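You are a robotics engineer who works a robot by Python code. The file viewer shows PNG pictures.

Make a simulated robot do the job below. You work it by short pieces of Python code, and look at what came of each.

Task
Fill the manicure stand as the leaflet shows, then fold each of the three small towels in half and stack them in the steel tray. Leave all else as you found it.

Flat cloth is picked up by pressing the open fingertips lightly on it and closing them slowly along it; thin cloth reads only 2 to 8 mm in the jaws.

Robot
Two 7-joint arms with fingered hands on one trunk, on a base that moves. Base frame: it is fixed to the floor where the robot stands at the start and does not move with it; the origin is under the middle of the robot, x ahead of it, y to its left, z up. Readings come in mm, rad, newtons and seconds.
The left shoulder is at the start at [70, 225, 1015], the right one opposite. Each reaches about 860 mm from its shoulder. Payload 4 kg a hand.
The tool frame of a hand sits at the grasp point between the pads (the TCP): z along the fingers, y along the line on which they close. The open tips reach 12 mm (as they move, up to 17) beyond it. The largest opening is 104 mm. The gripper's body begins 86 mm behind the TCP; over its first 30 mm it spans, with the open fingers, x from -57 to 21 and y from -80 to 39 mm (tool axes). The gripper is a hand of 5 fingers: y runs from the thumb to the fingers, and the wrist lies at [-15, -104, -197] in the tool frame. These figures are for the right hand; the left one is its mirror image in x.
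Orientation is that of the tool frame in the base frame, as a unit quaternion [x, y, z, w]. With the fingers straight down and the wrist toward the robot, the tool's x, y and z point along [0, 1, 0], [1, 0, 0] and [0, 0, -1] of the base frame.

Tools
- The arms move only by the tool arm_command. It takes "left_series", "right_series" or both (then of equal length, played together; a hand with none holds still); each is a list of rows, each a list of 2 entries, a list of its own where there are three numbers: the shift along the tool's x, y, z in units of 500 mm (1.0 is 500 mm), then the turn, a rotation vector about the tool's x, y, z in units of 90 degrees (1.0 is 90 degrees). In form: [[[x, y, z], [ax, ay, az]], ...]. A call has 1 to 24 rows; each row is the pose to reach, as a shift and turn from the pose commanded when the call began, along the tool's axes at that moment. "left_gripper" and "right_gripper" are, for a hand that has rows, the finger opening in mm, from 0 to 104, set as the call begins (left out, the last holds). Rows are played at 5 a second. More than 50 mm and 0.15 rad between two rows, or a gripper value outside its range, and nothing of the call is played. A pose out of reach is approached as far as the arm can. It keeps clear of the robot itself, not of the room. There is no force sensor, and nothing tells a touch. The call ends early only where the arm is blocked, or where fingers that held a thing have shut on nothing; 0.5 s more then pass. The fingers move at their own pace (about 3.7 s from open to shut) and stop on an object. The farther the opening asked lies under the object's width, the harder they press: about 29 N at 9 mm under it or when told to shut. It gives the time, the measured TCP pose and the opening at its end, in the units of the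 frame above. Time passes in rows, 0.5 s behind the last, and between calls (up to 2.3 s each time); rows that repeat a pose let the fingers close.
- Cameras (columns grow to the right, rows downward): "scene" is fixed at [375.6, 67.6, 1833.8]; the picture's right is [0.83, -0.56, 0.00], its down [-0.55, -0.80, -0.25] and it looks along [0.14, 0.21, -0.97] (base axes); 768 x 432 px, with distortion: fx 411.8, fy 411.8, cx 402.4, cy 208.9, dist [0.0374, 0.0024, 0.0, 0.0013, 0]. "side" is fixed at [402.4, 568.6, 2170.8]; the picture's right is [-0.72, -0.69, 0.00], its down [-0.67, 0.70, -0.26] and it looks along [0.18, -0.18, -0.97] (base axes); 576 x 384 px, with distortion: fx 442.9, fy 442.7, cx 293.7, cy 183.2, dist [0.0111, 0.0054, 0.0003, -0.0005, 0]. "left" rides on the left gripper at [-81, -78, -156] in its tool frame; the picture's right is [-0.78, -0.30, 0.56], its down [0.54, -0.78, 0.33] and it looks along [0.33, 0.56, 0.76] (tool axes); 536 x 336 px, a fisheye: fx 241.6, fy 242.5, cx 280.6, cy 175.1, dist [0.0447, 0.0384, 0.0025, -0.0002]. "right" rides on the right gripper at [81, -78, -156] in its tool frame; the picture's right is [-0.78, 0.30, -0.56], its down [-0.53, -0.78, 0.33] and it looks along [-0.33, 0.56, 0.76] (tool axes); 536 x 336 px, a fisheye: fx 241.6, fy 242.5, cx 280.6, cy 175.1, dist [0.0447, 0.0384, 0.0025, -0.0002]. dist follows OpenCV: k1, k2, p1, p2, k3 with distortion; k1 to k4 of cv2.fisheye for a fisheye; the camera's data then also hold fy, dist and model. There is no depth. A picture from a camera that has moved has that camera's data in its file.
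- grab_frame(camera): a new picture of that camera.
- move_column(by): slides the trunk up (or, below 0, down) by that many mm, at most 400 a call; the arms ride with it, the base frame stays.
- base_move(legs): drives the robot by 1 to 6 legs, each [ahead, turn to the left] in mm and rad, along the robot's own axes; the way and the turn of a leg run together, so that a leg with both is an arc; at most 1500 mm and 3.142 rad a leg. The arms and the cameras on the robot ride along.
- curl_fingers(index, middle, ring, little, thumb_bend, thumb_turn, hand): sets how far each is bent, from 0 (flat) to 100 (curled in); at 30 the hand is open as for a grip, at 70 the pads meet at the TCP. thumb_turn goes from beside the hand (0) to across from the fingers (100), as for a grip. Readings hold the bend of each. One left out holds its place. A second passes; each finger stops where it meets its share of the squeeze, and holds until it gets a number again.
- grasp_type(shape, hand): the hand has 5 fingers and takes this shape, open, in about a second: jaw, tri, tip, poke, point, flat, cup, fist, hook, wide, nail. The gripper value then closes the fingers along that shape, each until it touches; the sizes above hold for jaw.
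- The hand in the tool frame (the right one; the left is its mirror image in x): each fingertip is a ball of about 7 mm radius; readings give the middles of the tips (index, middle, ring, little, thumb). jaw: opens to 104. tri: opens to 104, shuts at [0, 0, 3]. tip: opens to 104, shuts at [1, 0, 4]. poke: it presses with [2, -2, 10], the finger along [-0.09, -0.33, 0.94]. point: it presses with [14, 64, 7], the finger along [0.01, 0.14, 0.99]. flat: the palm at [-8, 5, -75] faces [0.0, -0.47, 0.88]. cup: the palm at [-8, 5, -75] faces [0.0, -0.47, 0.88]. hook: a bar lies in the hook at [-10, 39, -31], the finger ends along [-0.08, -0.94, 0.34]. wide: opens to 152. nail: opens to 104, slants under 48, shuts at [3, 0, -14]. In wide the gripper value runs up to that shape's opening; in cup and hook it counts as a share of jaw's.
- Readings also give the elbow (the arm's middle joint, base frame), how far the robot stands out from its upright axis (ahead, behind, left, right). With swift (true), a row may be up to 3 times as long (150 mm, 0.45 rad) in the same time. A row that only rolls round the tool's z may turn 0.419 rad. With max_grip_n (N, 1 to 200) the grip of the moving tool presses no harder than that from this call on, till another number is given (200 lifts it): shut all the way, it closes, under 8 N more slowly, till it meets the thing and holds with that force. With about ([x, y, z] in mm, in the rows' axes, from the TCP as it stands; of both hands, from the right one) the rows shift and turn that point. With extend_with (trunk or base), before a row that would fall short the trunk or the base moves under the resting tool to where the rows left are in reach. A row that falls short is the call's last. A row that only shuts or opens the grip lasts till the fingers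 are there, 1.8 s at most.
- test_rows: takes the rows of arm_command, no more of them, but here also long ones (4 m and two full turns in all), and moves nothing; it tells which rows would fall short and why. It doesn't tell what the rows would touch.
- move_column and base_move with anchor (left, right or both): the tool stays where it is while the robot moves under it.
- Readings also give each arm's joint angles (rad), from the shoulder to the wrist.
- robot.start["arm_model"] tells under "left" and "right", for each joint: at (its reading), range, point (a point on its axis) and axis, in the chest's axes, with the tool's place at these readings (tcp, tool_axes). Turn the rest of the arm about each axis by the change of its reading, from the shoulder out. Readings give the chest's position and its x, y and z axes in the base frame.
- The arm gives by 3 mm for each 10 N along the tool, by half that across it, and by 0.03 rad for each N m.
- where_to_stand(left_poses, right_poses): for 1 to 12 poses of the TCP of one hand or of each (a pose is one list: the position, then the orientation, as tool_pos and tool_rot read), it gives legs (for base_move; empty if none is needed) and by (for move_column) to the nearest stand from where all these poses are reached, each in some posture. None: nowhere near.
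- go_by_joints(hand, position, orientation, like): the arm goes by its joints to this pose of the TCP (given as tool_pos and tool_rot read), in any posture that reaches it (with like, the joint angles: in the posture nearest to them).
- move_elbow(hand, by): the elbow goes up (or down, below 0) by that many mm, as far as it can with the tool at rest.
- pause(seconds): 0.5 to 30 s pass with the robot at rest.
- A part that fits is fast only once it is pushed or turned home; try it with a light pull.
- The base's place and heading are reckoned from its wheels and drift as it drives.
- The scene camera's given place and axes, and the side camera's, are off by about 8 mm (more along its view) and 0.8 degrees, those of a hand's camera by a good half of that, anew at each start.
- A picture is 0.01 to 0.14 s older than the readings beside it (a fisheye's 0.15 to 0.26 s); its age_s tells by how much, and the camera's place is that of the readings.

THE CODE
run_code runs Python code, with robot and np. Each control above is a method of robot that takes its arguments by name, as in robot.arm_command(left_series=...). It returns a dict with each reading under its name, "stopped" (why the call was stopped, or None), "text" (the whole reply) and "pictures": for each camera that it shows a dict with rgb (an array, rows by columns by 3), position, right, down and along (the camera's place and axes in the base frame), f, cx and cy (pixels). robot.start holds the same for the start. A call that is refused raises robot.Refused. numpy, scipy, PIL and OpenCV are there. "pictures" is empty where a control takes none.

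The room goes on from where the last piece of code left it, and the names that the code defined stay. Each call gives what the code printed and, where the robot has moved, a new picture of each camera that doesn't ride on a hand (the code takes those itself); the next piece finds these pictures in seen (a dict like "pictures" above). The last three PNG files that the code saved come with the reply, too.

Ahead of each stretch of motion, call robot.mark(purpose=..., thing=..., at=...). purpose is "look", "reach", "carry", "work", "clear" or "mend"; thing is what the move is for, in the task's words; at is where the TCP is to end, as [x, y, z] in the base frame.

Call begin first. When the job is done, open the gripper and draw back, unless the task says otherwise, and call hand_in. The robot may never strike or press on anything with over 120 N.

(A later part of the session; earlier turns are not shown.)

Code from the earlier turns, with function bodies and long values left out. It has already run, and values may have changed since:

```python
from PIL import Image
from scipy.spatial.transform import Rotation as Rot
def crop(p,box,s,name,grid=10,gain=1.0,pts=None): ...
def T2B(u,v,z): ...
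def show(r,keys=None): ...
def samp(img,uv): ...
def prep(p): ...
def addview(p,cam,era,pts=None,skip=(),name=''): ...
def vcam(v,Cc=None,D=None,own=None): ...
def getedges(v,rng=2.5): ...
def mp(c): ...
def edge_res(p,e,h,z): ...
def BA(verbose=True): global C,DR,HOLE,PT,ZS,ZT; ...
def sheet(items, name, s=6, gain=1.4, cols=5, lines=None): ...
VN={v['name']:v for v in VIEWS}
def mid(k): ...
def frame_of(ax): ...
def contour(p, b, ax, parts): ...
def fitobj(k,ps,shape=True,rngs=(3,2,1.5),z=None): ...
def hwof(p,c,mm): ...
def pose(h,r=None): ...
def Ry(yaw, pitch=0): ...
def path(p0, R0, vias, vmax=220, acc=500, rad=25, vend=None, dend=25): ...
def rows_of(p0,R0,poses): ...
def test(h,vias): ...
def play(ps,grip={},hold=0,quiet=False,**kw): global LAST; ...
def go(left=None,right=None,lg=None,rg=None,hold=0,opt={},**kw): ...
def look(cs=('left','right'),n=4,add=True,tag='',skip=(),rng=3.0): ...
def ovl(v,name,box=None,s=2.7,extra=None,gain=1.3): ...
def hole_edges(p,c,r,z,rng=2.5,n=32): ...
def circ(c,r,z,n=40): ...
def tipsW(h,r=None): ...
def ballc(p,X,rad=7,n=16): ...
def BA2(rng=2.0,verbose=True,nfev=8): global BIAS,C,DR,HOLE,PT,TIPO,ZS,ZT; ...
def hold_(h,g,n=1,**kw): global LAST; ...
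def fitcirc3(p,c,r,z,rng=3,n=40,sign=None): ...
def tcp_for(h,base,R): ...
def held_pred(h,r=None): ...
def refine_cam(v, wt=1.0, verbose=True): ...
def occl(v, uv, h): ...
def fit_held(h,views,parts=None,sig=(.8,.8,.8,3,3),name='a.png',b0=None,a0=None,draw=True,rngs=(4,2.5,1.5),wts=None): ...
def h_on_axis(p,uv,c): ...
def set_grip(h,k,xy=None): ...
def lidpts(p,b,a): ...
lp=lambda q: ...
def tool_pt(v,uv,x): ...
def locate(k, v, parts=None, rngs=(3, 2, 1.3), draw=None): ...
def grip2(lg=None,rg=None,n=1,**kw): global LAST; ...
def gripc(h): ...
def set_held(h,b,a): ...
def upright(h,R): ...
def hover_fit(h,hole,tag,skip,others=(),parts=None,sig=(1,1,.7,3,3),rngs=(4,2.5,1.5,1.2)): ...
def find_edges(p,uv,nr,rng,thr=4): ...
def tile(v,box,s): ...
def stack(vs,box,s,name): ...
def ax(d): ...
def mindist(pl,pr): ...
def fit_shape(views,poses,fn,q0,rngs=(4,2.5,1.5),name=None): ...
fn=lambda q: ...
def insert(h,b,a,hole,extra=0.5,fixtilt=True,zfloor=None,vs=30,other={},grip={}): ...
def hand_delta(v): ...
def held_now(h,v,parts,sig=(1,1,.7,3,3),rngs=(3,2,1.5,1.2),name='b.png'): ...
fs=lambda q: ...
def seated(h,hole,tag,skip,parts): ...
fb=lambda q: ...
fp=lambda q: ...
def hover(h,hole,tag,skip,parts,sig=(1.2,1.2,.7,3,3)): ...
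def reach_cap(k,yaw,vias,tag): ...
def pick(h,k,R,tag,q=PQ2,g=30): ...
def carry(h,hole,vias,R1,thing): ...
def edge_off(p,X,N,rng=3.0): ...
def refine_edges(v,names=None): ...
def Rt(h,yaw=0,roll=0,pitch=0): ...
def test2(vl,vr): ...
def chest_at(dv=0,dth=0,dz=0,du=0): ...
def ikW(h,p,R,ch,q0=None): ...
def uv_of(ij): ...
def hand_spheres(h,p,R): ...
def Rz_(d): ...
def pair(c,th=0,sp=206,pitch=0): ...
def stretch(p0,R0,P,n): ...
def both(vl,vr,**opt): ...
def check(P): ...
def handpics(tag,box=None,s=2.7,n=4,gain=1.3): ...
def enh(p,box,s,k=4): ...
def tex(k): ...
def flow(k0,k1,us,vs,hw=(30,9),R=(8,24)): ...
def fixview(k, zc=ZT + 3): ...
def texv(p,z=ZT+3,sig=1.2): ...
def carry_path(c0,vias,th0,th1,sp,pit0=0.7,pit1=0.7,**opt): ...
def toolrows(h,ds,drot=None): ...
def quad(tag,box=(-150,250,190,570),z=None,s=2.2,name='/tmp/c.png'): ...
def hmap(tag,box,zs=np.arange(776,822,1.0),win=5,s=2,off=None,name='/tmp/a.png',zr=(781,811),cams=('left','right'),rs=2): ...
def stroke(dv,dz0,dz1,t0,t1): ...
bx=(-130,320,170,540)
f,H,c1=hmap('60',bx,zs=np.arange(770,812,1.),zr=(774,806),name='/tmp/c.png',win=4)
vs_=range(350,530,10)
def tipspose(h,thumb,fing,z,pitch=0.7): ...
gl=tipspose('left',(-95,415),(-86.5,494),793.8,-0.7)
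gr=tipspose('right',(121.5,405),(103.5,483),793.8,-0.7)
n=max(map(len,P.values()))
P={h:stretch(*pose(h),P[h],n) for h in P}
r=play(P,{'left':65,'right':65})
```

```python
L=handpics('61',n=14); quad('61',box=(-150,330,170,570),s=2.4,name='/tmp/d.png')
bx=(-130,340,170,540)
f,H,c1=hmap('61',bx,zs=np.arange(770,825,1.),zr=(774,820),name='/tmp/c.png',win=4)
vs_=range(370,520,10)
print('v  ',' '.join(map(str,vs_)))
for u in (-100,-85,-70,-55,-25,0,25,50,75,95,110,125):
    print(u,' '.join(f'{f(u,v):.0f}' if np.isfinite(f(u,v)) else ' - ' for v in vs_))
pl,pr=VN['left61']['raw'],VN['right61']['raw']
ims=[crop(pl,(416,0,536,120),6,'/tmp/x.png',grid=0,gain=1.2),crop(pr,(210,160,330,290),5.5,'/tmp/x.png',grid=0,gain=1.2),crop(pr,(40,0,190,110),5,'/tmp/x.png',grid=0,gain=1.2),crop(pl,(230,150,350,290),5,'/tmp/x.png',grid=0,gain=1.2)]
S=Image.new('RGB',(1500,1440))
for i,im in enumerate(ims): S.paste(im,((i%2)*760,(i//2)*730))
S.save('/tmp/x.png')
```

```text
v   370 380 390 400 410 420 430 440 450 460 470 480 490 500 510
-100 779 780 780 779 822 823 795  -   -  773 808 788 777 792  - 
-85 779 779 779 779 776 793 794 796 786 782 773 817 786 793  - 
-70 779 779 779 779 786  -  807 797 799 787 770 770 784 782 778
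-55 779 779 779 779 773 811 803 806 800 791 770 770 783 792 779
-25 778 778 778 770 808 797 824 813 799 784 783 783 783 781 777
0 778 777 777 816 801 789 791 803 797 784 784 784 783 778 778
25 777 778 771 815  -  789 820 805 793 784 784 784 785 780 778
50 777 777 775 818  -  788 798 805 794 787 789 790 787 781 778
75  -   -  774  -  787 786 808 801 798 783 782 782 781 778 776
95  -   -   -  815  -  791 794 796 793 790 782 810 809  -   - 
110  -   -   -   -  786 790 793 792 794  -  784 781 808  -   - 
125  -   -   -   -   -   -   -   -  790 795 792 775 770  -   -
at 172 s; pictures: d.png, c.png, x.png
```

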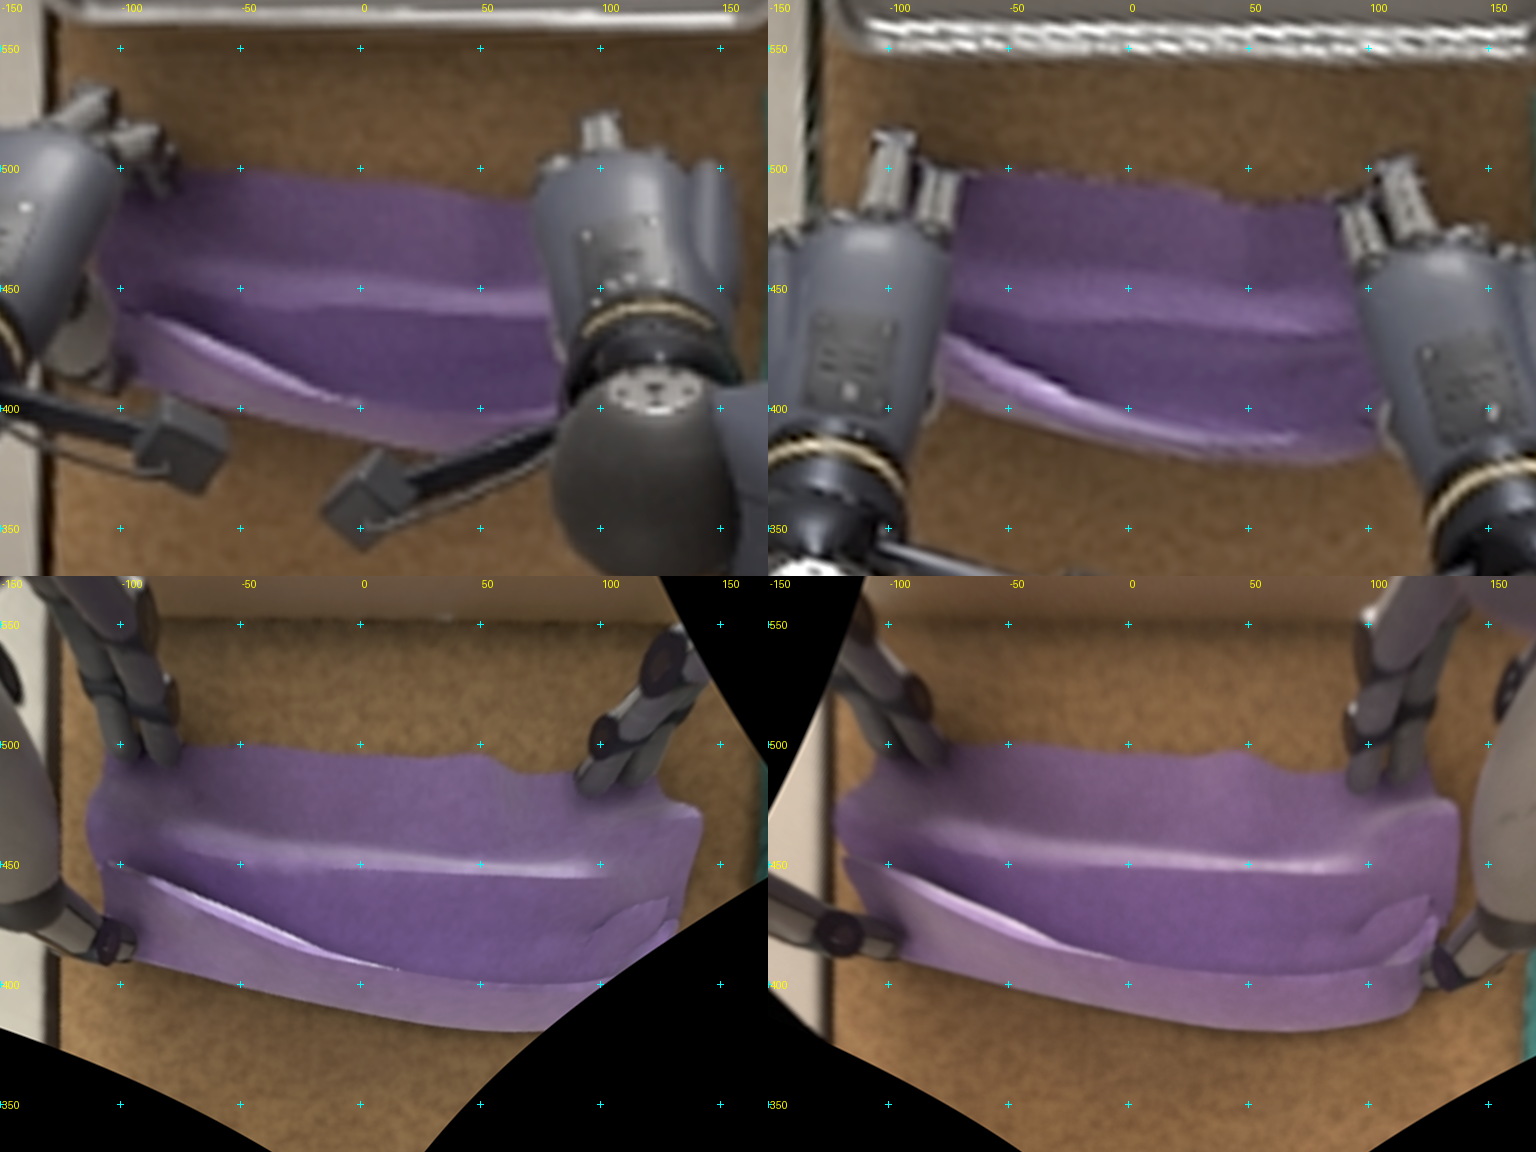

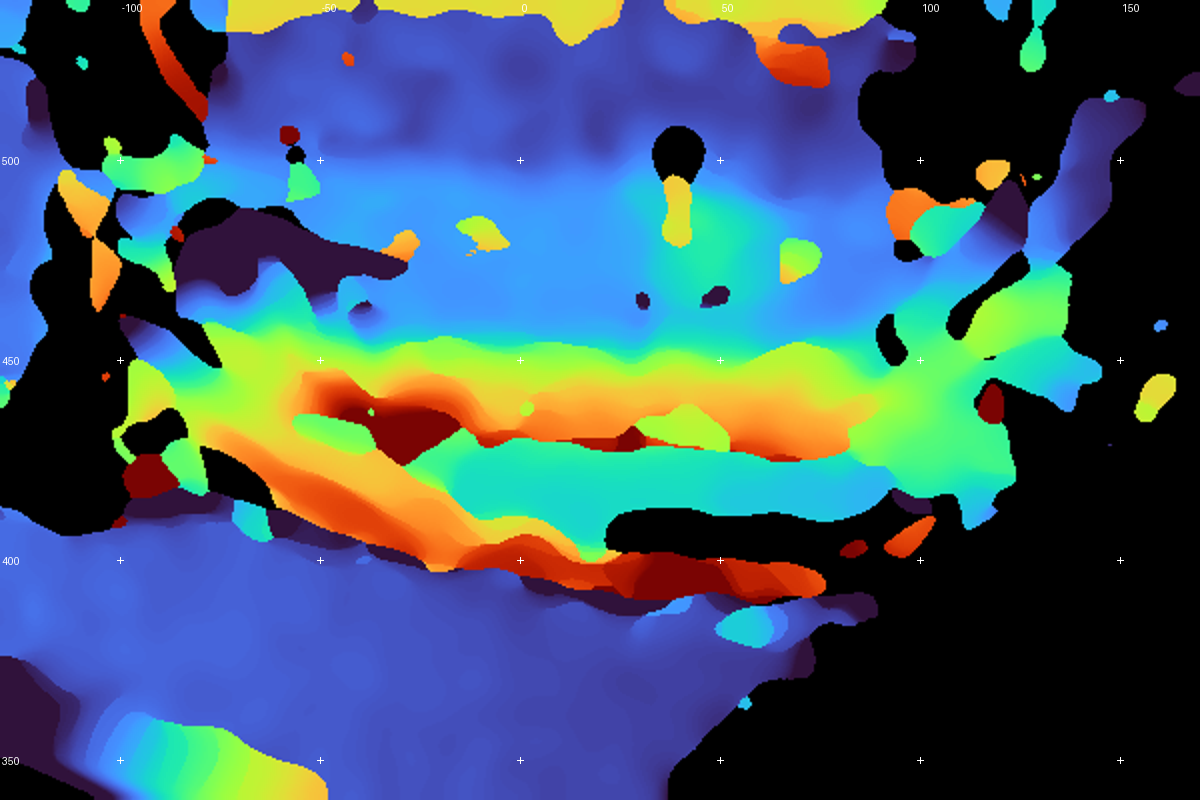

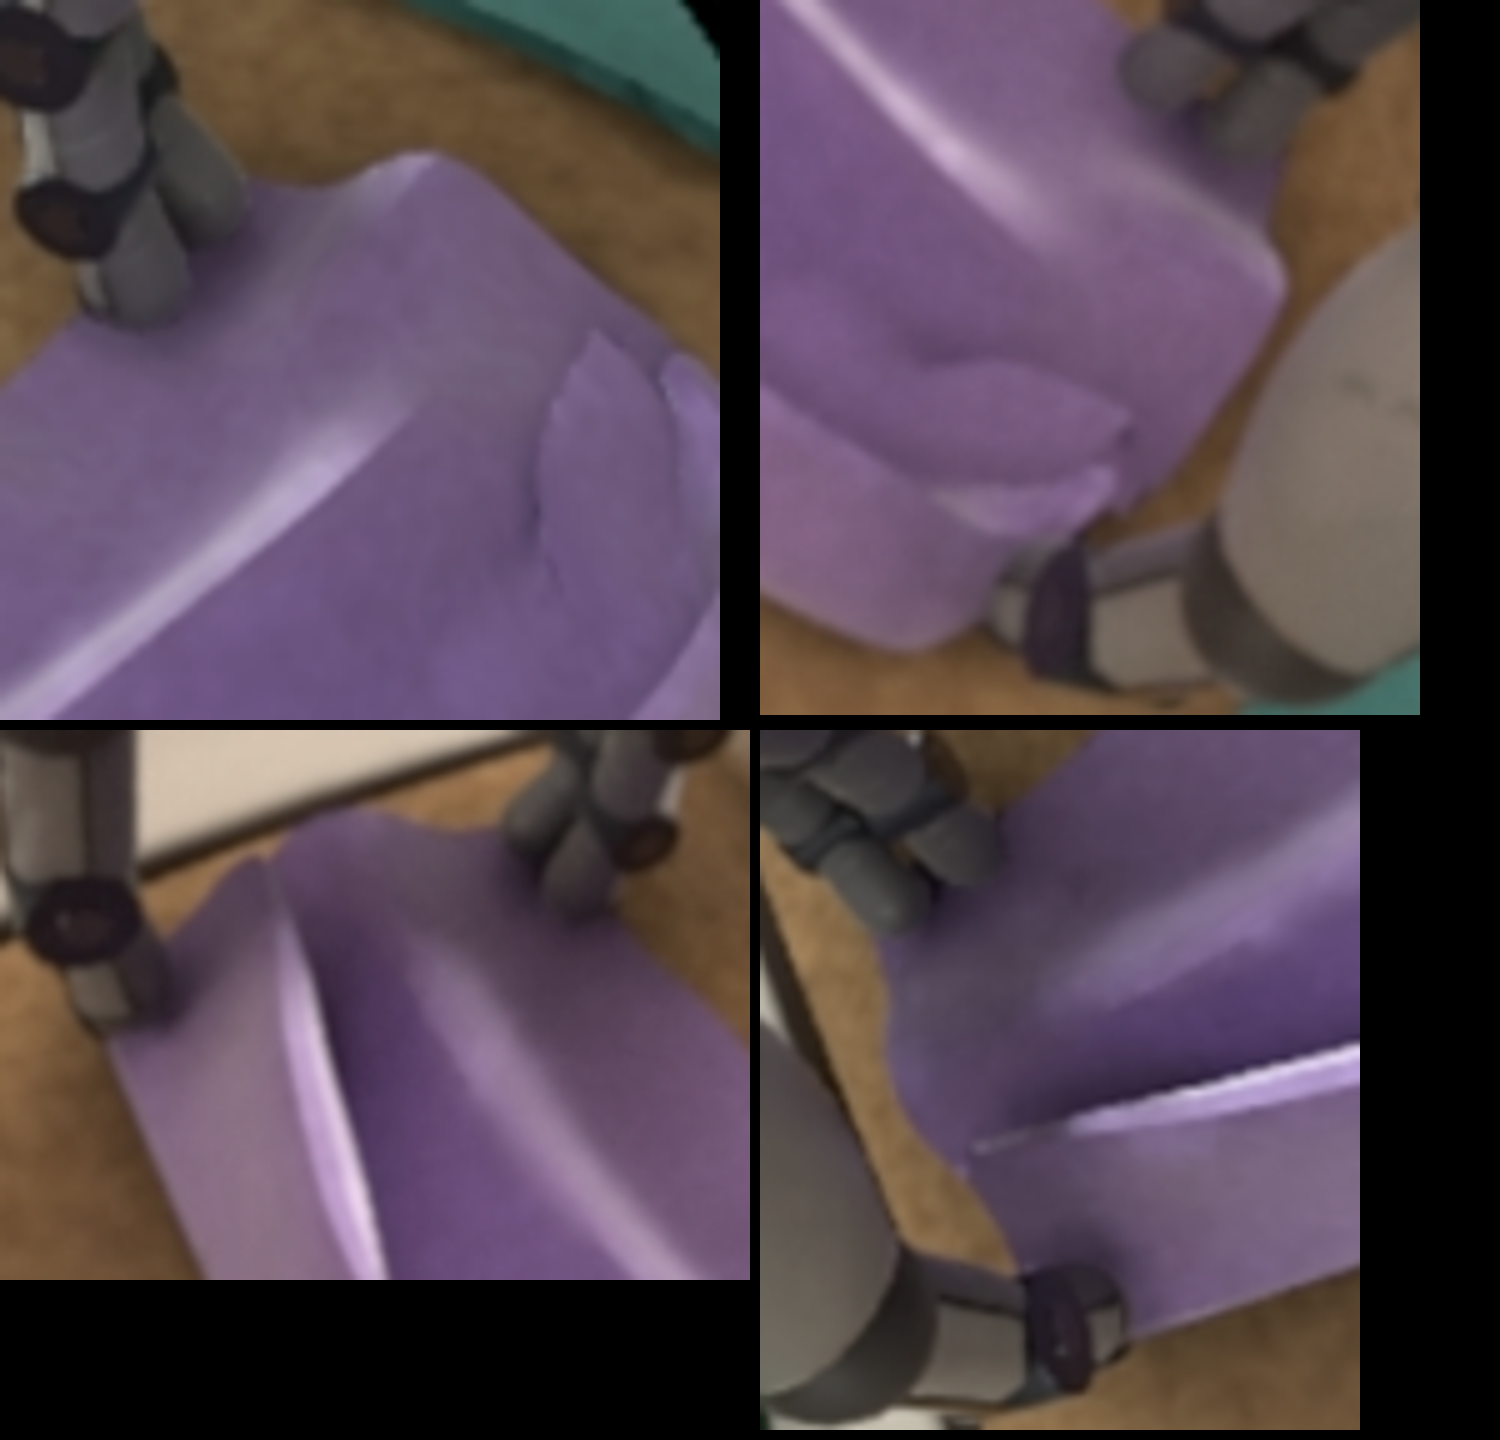

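```python
robot.mark(purpose='mend',thing='purple towel',at=T2B(107,461,795))
P={h:[(pose(h)[0]+[0,0,z],pose(h)[1]) for z in (8,24,38,44)] for h in ('left','right')}
r=play(P)
L=handpics('62',n=10); quad('62',box=(-150,330,170,570),s=2.4,name='/tmp/d.png')
bx=(-130,340,170,540)
f,H,c1=hmap('62',bx,zs=np.arange(768,825,1.),zr=(772,818),name='/tmp/c.png',win=4)
vs_=range(370,520,10)
print('v  ',' '.join(map(str,vs_)))
for u in (-100,-85,-70,-55,-25,0,25,50,75,95,110,125):
    print(u,' '.join(f'{f(u,v):.0f}' if np.isfinite(f(u,v)) else ' - ' for v in vs_))
```

```text
rows 4 t 173.9 stopped None chest [ 271.    87.1 1304.3]
left [-92.4 455.7 836.1] err [-1.1 -0.  -3.5] rot err deg [0.0, -0.0, -0.11] w 66.0 tips [[-9.2, 39.4, 3.6], [8.6, 40.3, 4.3], [-0.6, -40.2, 2.8]] q [0.85, 1.4, -1.8, 2.02, 0.0, -0.54, 1.51]
right [112.1 445.1 836.1] err [-0.4  0.7 -3.4] rot err deg [0.05, -0.11, -0.25] w 64.5 tips [[9.5, 38.7, 4.4], [-7.6, 39.7, 4.1], [0.7, -41.5, 3.5]] q [0.55, -0.04, -1.49, 1.59, -0.06, -1.5, 1.32]
["left joints allow a turn about the tool's z of: [0.349, -2.269]", "right joints allow a turn about the tool's z of: [0.175, -2.618]"]
v   370 380 390 400 410 420 430 440 450 460 470 480 490 500 510
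-100 784 796 795 794 793 791 790 818 795 795 815 789 786 785 781
-85 794 795 794 793 791 790 791 792 792 792 790 788 786 784 778
-70 794 794 792 791 789 788 790 791 793 791  -  786 779 782 779
-55 794 794 792 789 788 789 790 793 793 790 788 785 799 796 778
-25 796 793 790 789 788 787 793 822 794 787 784 811 785 780 778
0 797 793 789 788 788 789 792 816 799 783 784 805 784 777 777
25 798 792 789 787 787 789 795 800 792 784 784 784 784 780 777
50 798 792 787 786 787 789 797 798 794 787 789 790 786 777 777
75 785 790 787 786 786 789 810 800 788 783 783 783 781 777 777
95  -   -   -  787 787 789 795 799 791 789 784 782 780 777 776
110  -   -   -   -  790 791 795 798 796 791 787 783 780 777 776
125  -   -   -  792 791 824 822 798 798 794 788 783 780 809 773
at 174 s; pictures: scene, side, b.png, d.png, c.png
```

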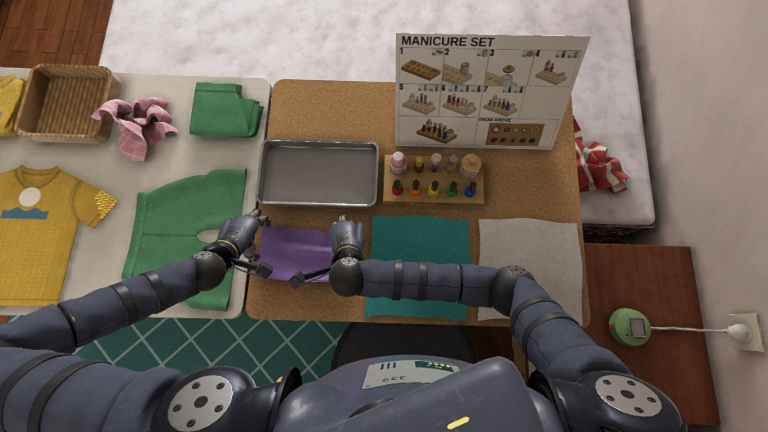

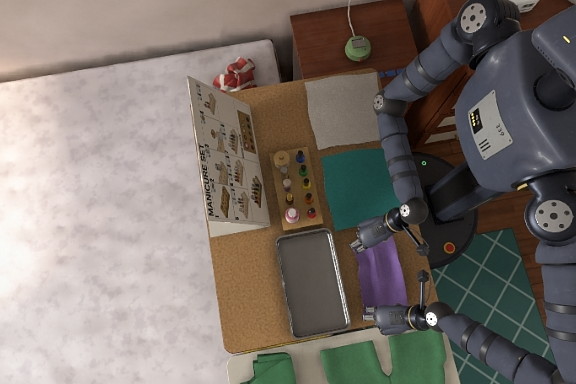

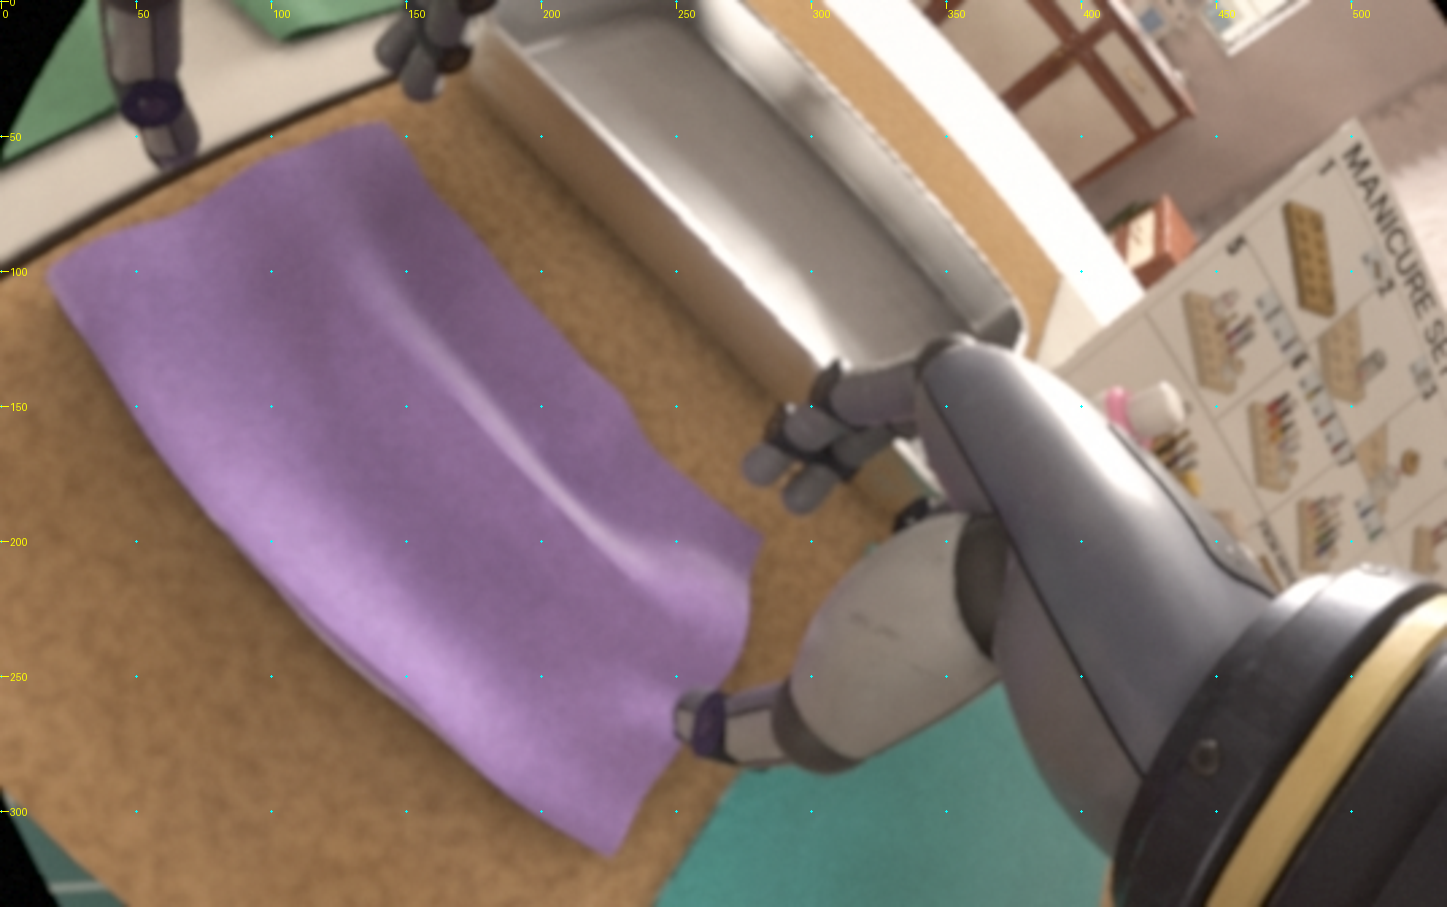

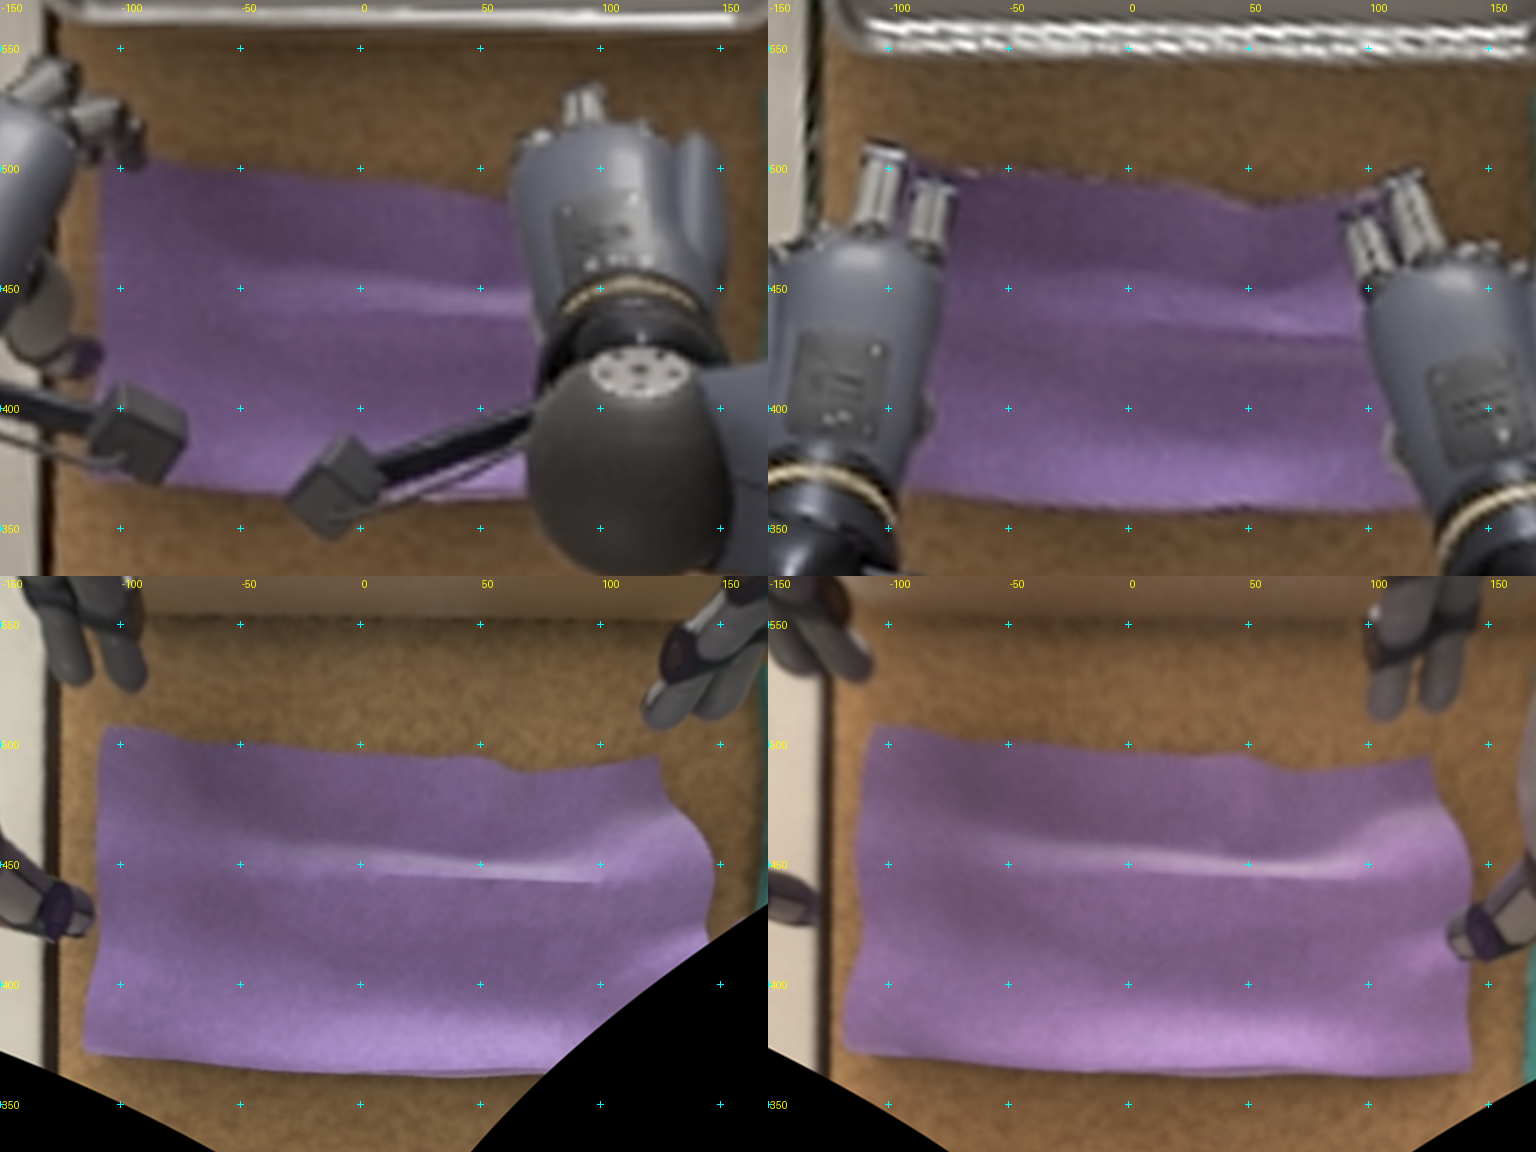

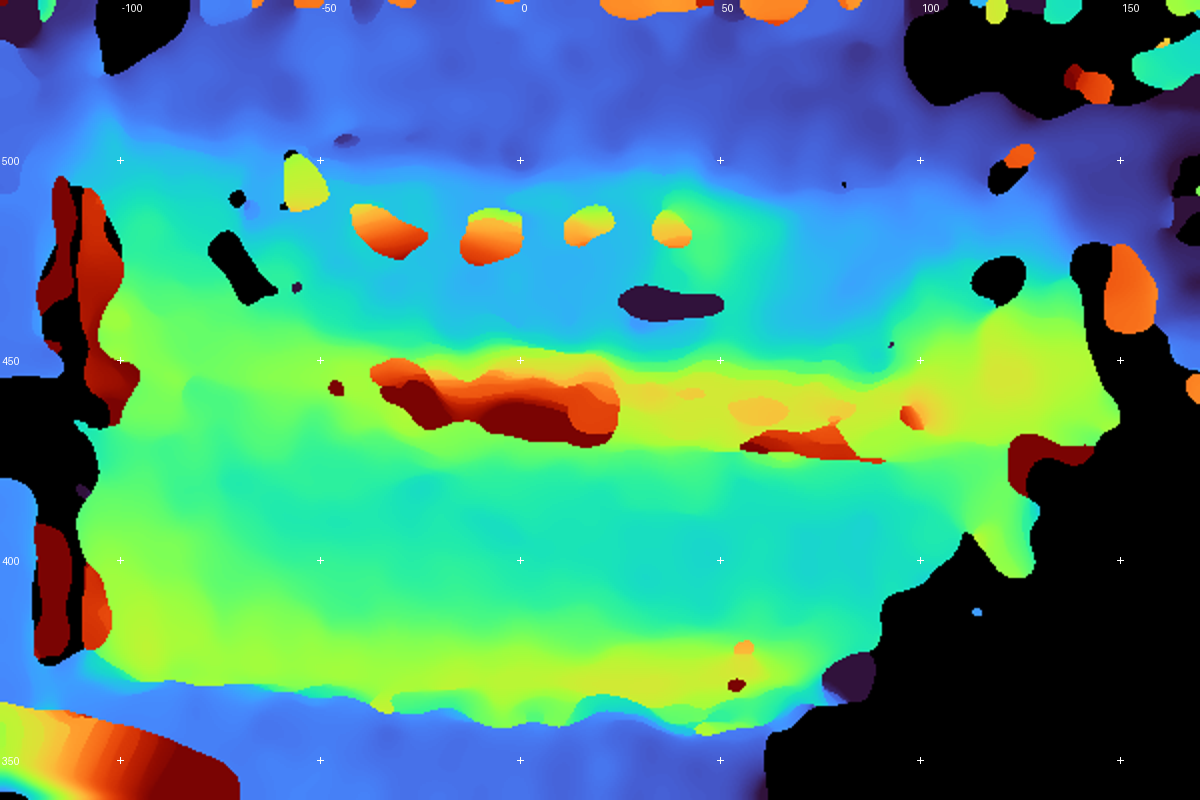

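```python
gl=tipspose('left',(-95,428),(-88,492),793.3,-0.5); gr=tipspose('right',(119,416),(105,479),793.3,-0.5)
print(gl[2],gr[2])
P={}
for h,g in (('left',gl),('right',gr)):
    p0,R0=pose(h)
    P[h]=path(p0,R0,[(g[0]+[0,0,25],g[1],12),(g[0],g[1])],vmax=70,acc=250,vend=25,dend=8)
n=max(map(len,P.values())); P={h:stretch(*pose(h),P[h],n) for h in P}
print(mindist(P['left'],P['right']))
robot.mark(purpose='reach',thing='purple towel',at=T2B(*gr[0]))
r=play(P,{'left':50,'right':50})
L=handpics('63',n=6)
```

```text
49.88167441127949 50.03681120105021
[29 29 29 29 29 29]
rows 6 t 175.6 stopped None chest [ 272.2   86.2 1305.6]
left [-90.7 459.9 796.3] err [ 0.8 -0.1  3. ] rot err deg [-0.28, -0.2, 0.52] w 49.3 tips [[-9.2, 30.6, 4.3], [9.3, 32.1, 4.3], [0.2, -32.4, 2.2]] q [0.79, 1.3, -1.82, 1.89, -0.16, -0.52, 1.69]
right [111.6 447.3 796.3] err [-0.4 -0.2  3. ] rot err deg [-0.11, 0.23, 0.24] w 49.3 tips [[8.8, 32.0, 3.9], [-9.0, 32.5, 4.0], [-0.3, -31.6, 2.8]] q [0.52, -0.04, -1.53, 1.46, -0.09, -1.38, 1.36]
["left joints allow a turn about the tool's z of: [5.236, -2.443]", "right joints allow a turn about the tool's z of: [0.175, -1.396]"]
at 176 s; pictures: scene, side, a.png, b.png
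```

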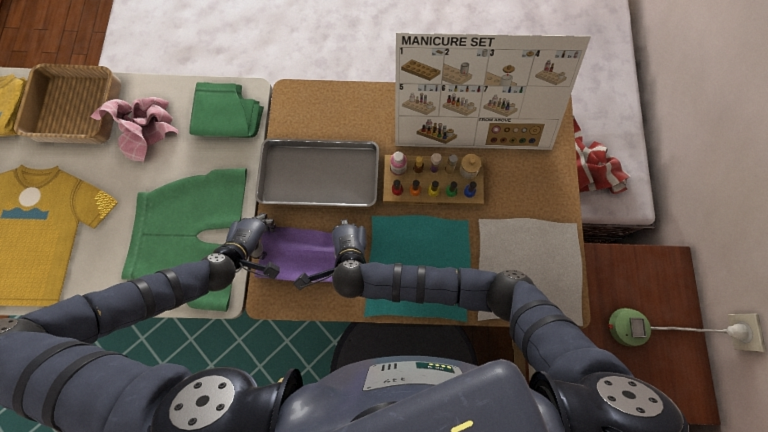

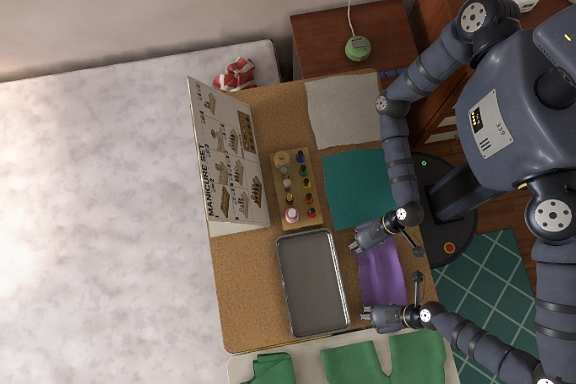

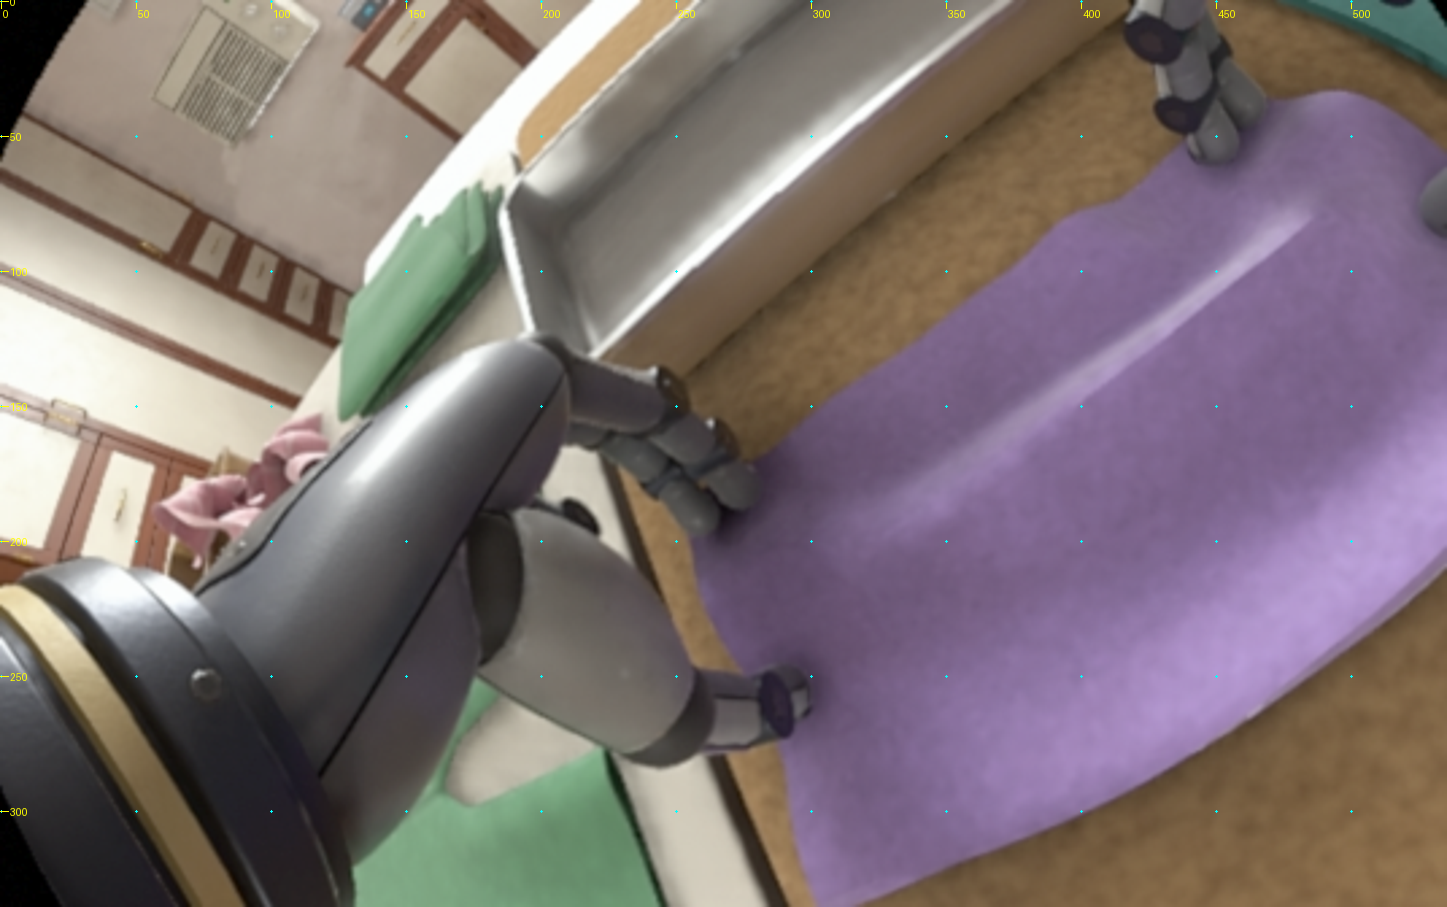

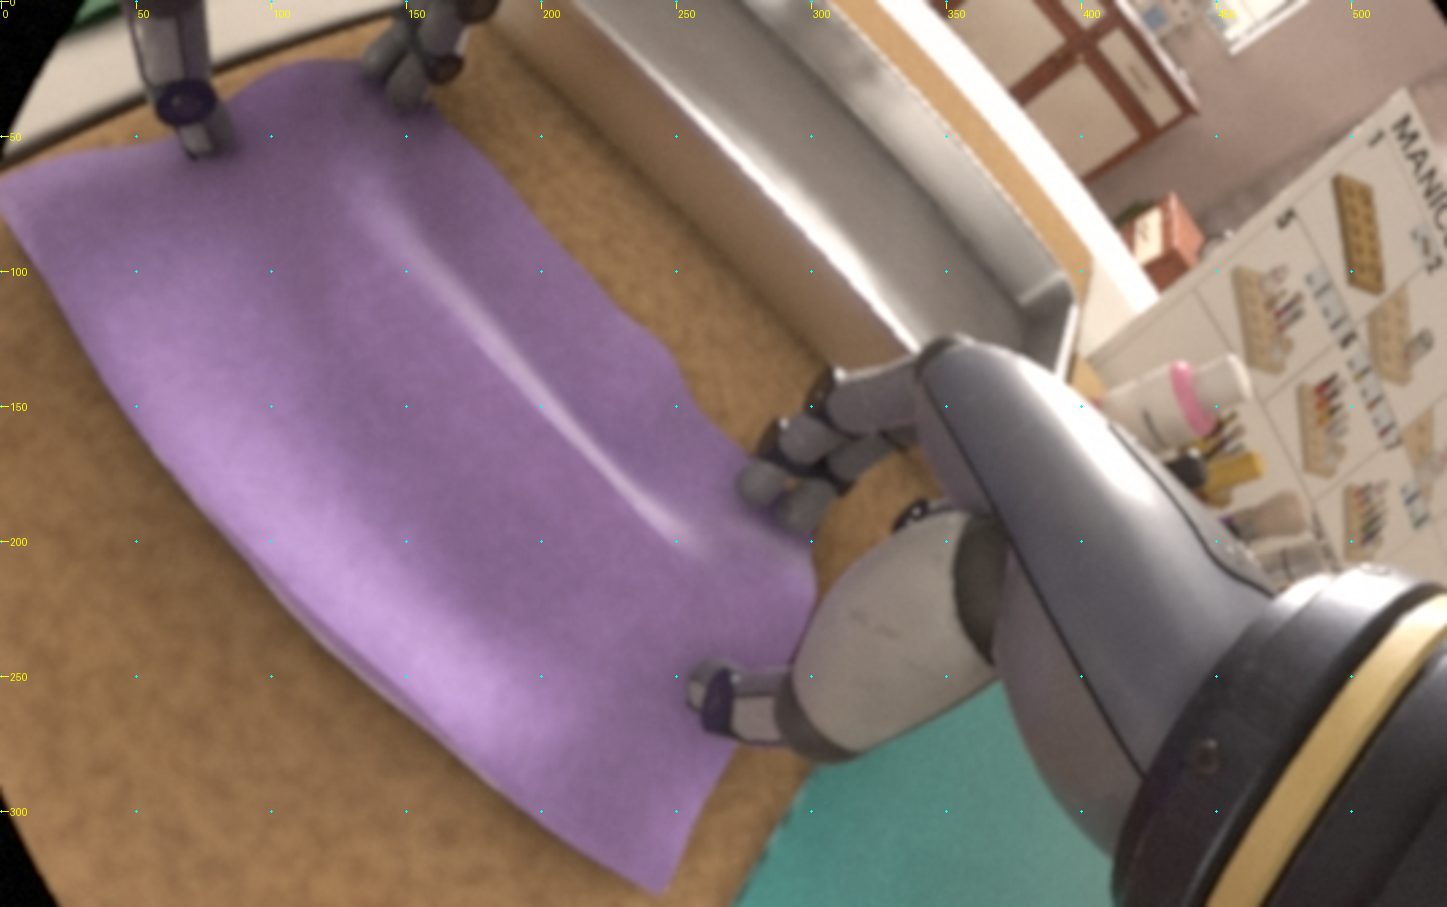

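```python
robot.mark(purpose='work',thing='purple towel',at=T2B(108,461,795))
rows=[[[0,14*min(1,(i+1)/7)/500,np.interp(i,[0,3,7],[-.9,-.9,0])/500],[-np.interp(i,[0,3,7],[-.3,-.3,1.0])/90,0,0]] for i in range(11)]
r=robot.arm_command(left_series=rows,right_series=rows,left_gripper=0,right_gripper=0,max_grip_n=11); LAST=r; show(r)
print(r['left_fingertips'],r['right_fingertips'])
L=handpics('64',n=8); quad('64',box=(-150,330,170,570),s=2.4,name='/tmp/d.png')
```

```text
t 178.2 stopped None
left [-89.5 471.7 796. ] yaw -5.8 z-axis [0.005, 0.003, -1.0] w 13.3 tri q [0.798, 1.279, -1.805, 1.861, -0.152, -0.506, 1.682]
right [108.4 458.2 796.8] yaw 12.9 z-axis [-0.007, -0.003, -1.0] w 13.0 tri q [0.538, -0.058, -1.517, 1.429, -0.089, -1.351, 1.351]
chest [ 272.6   84.3 1305.5] [0.0058, -0.0025, 1.0] [270.1, -84.5, 0.962] [-799.0, 141.0]
[[-8.6, -4.4, 2.0], [9.0, -2.6, 1.7], [25.0, -7.3, -57.6], [36.3, -8.2, -65.4], [-0.2, -35.6, 3.8]] [[7.9, -0.5, 3.2], [-8.9, -0.1, 2.1], [-25.5, -6.8, -58.3], [-36.0, -7.0, -64.1], [-0.6, -33.9, 2.8]]
at 179 s; pictures: scene, side, a.png, b.png, d.png
```

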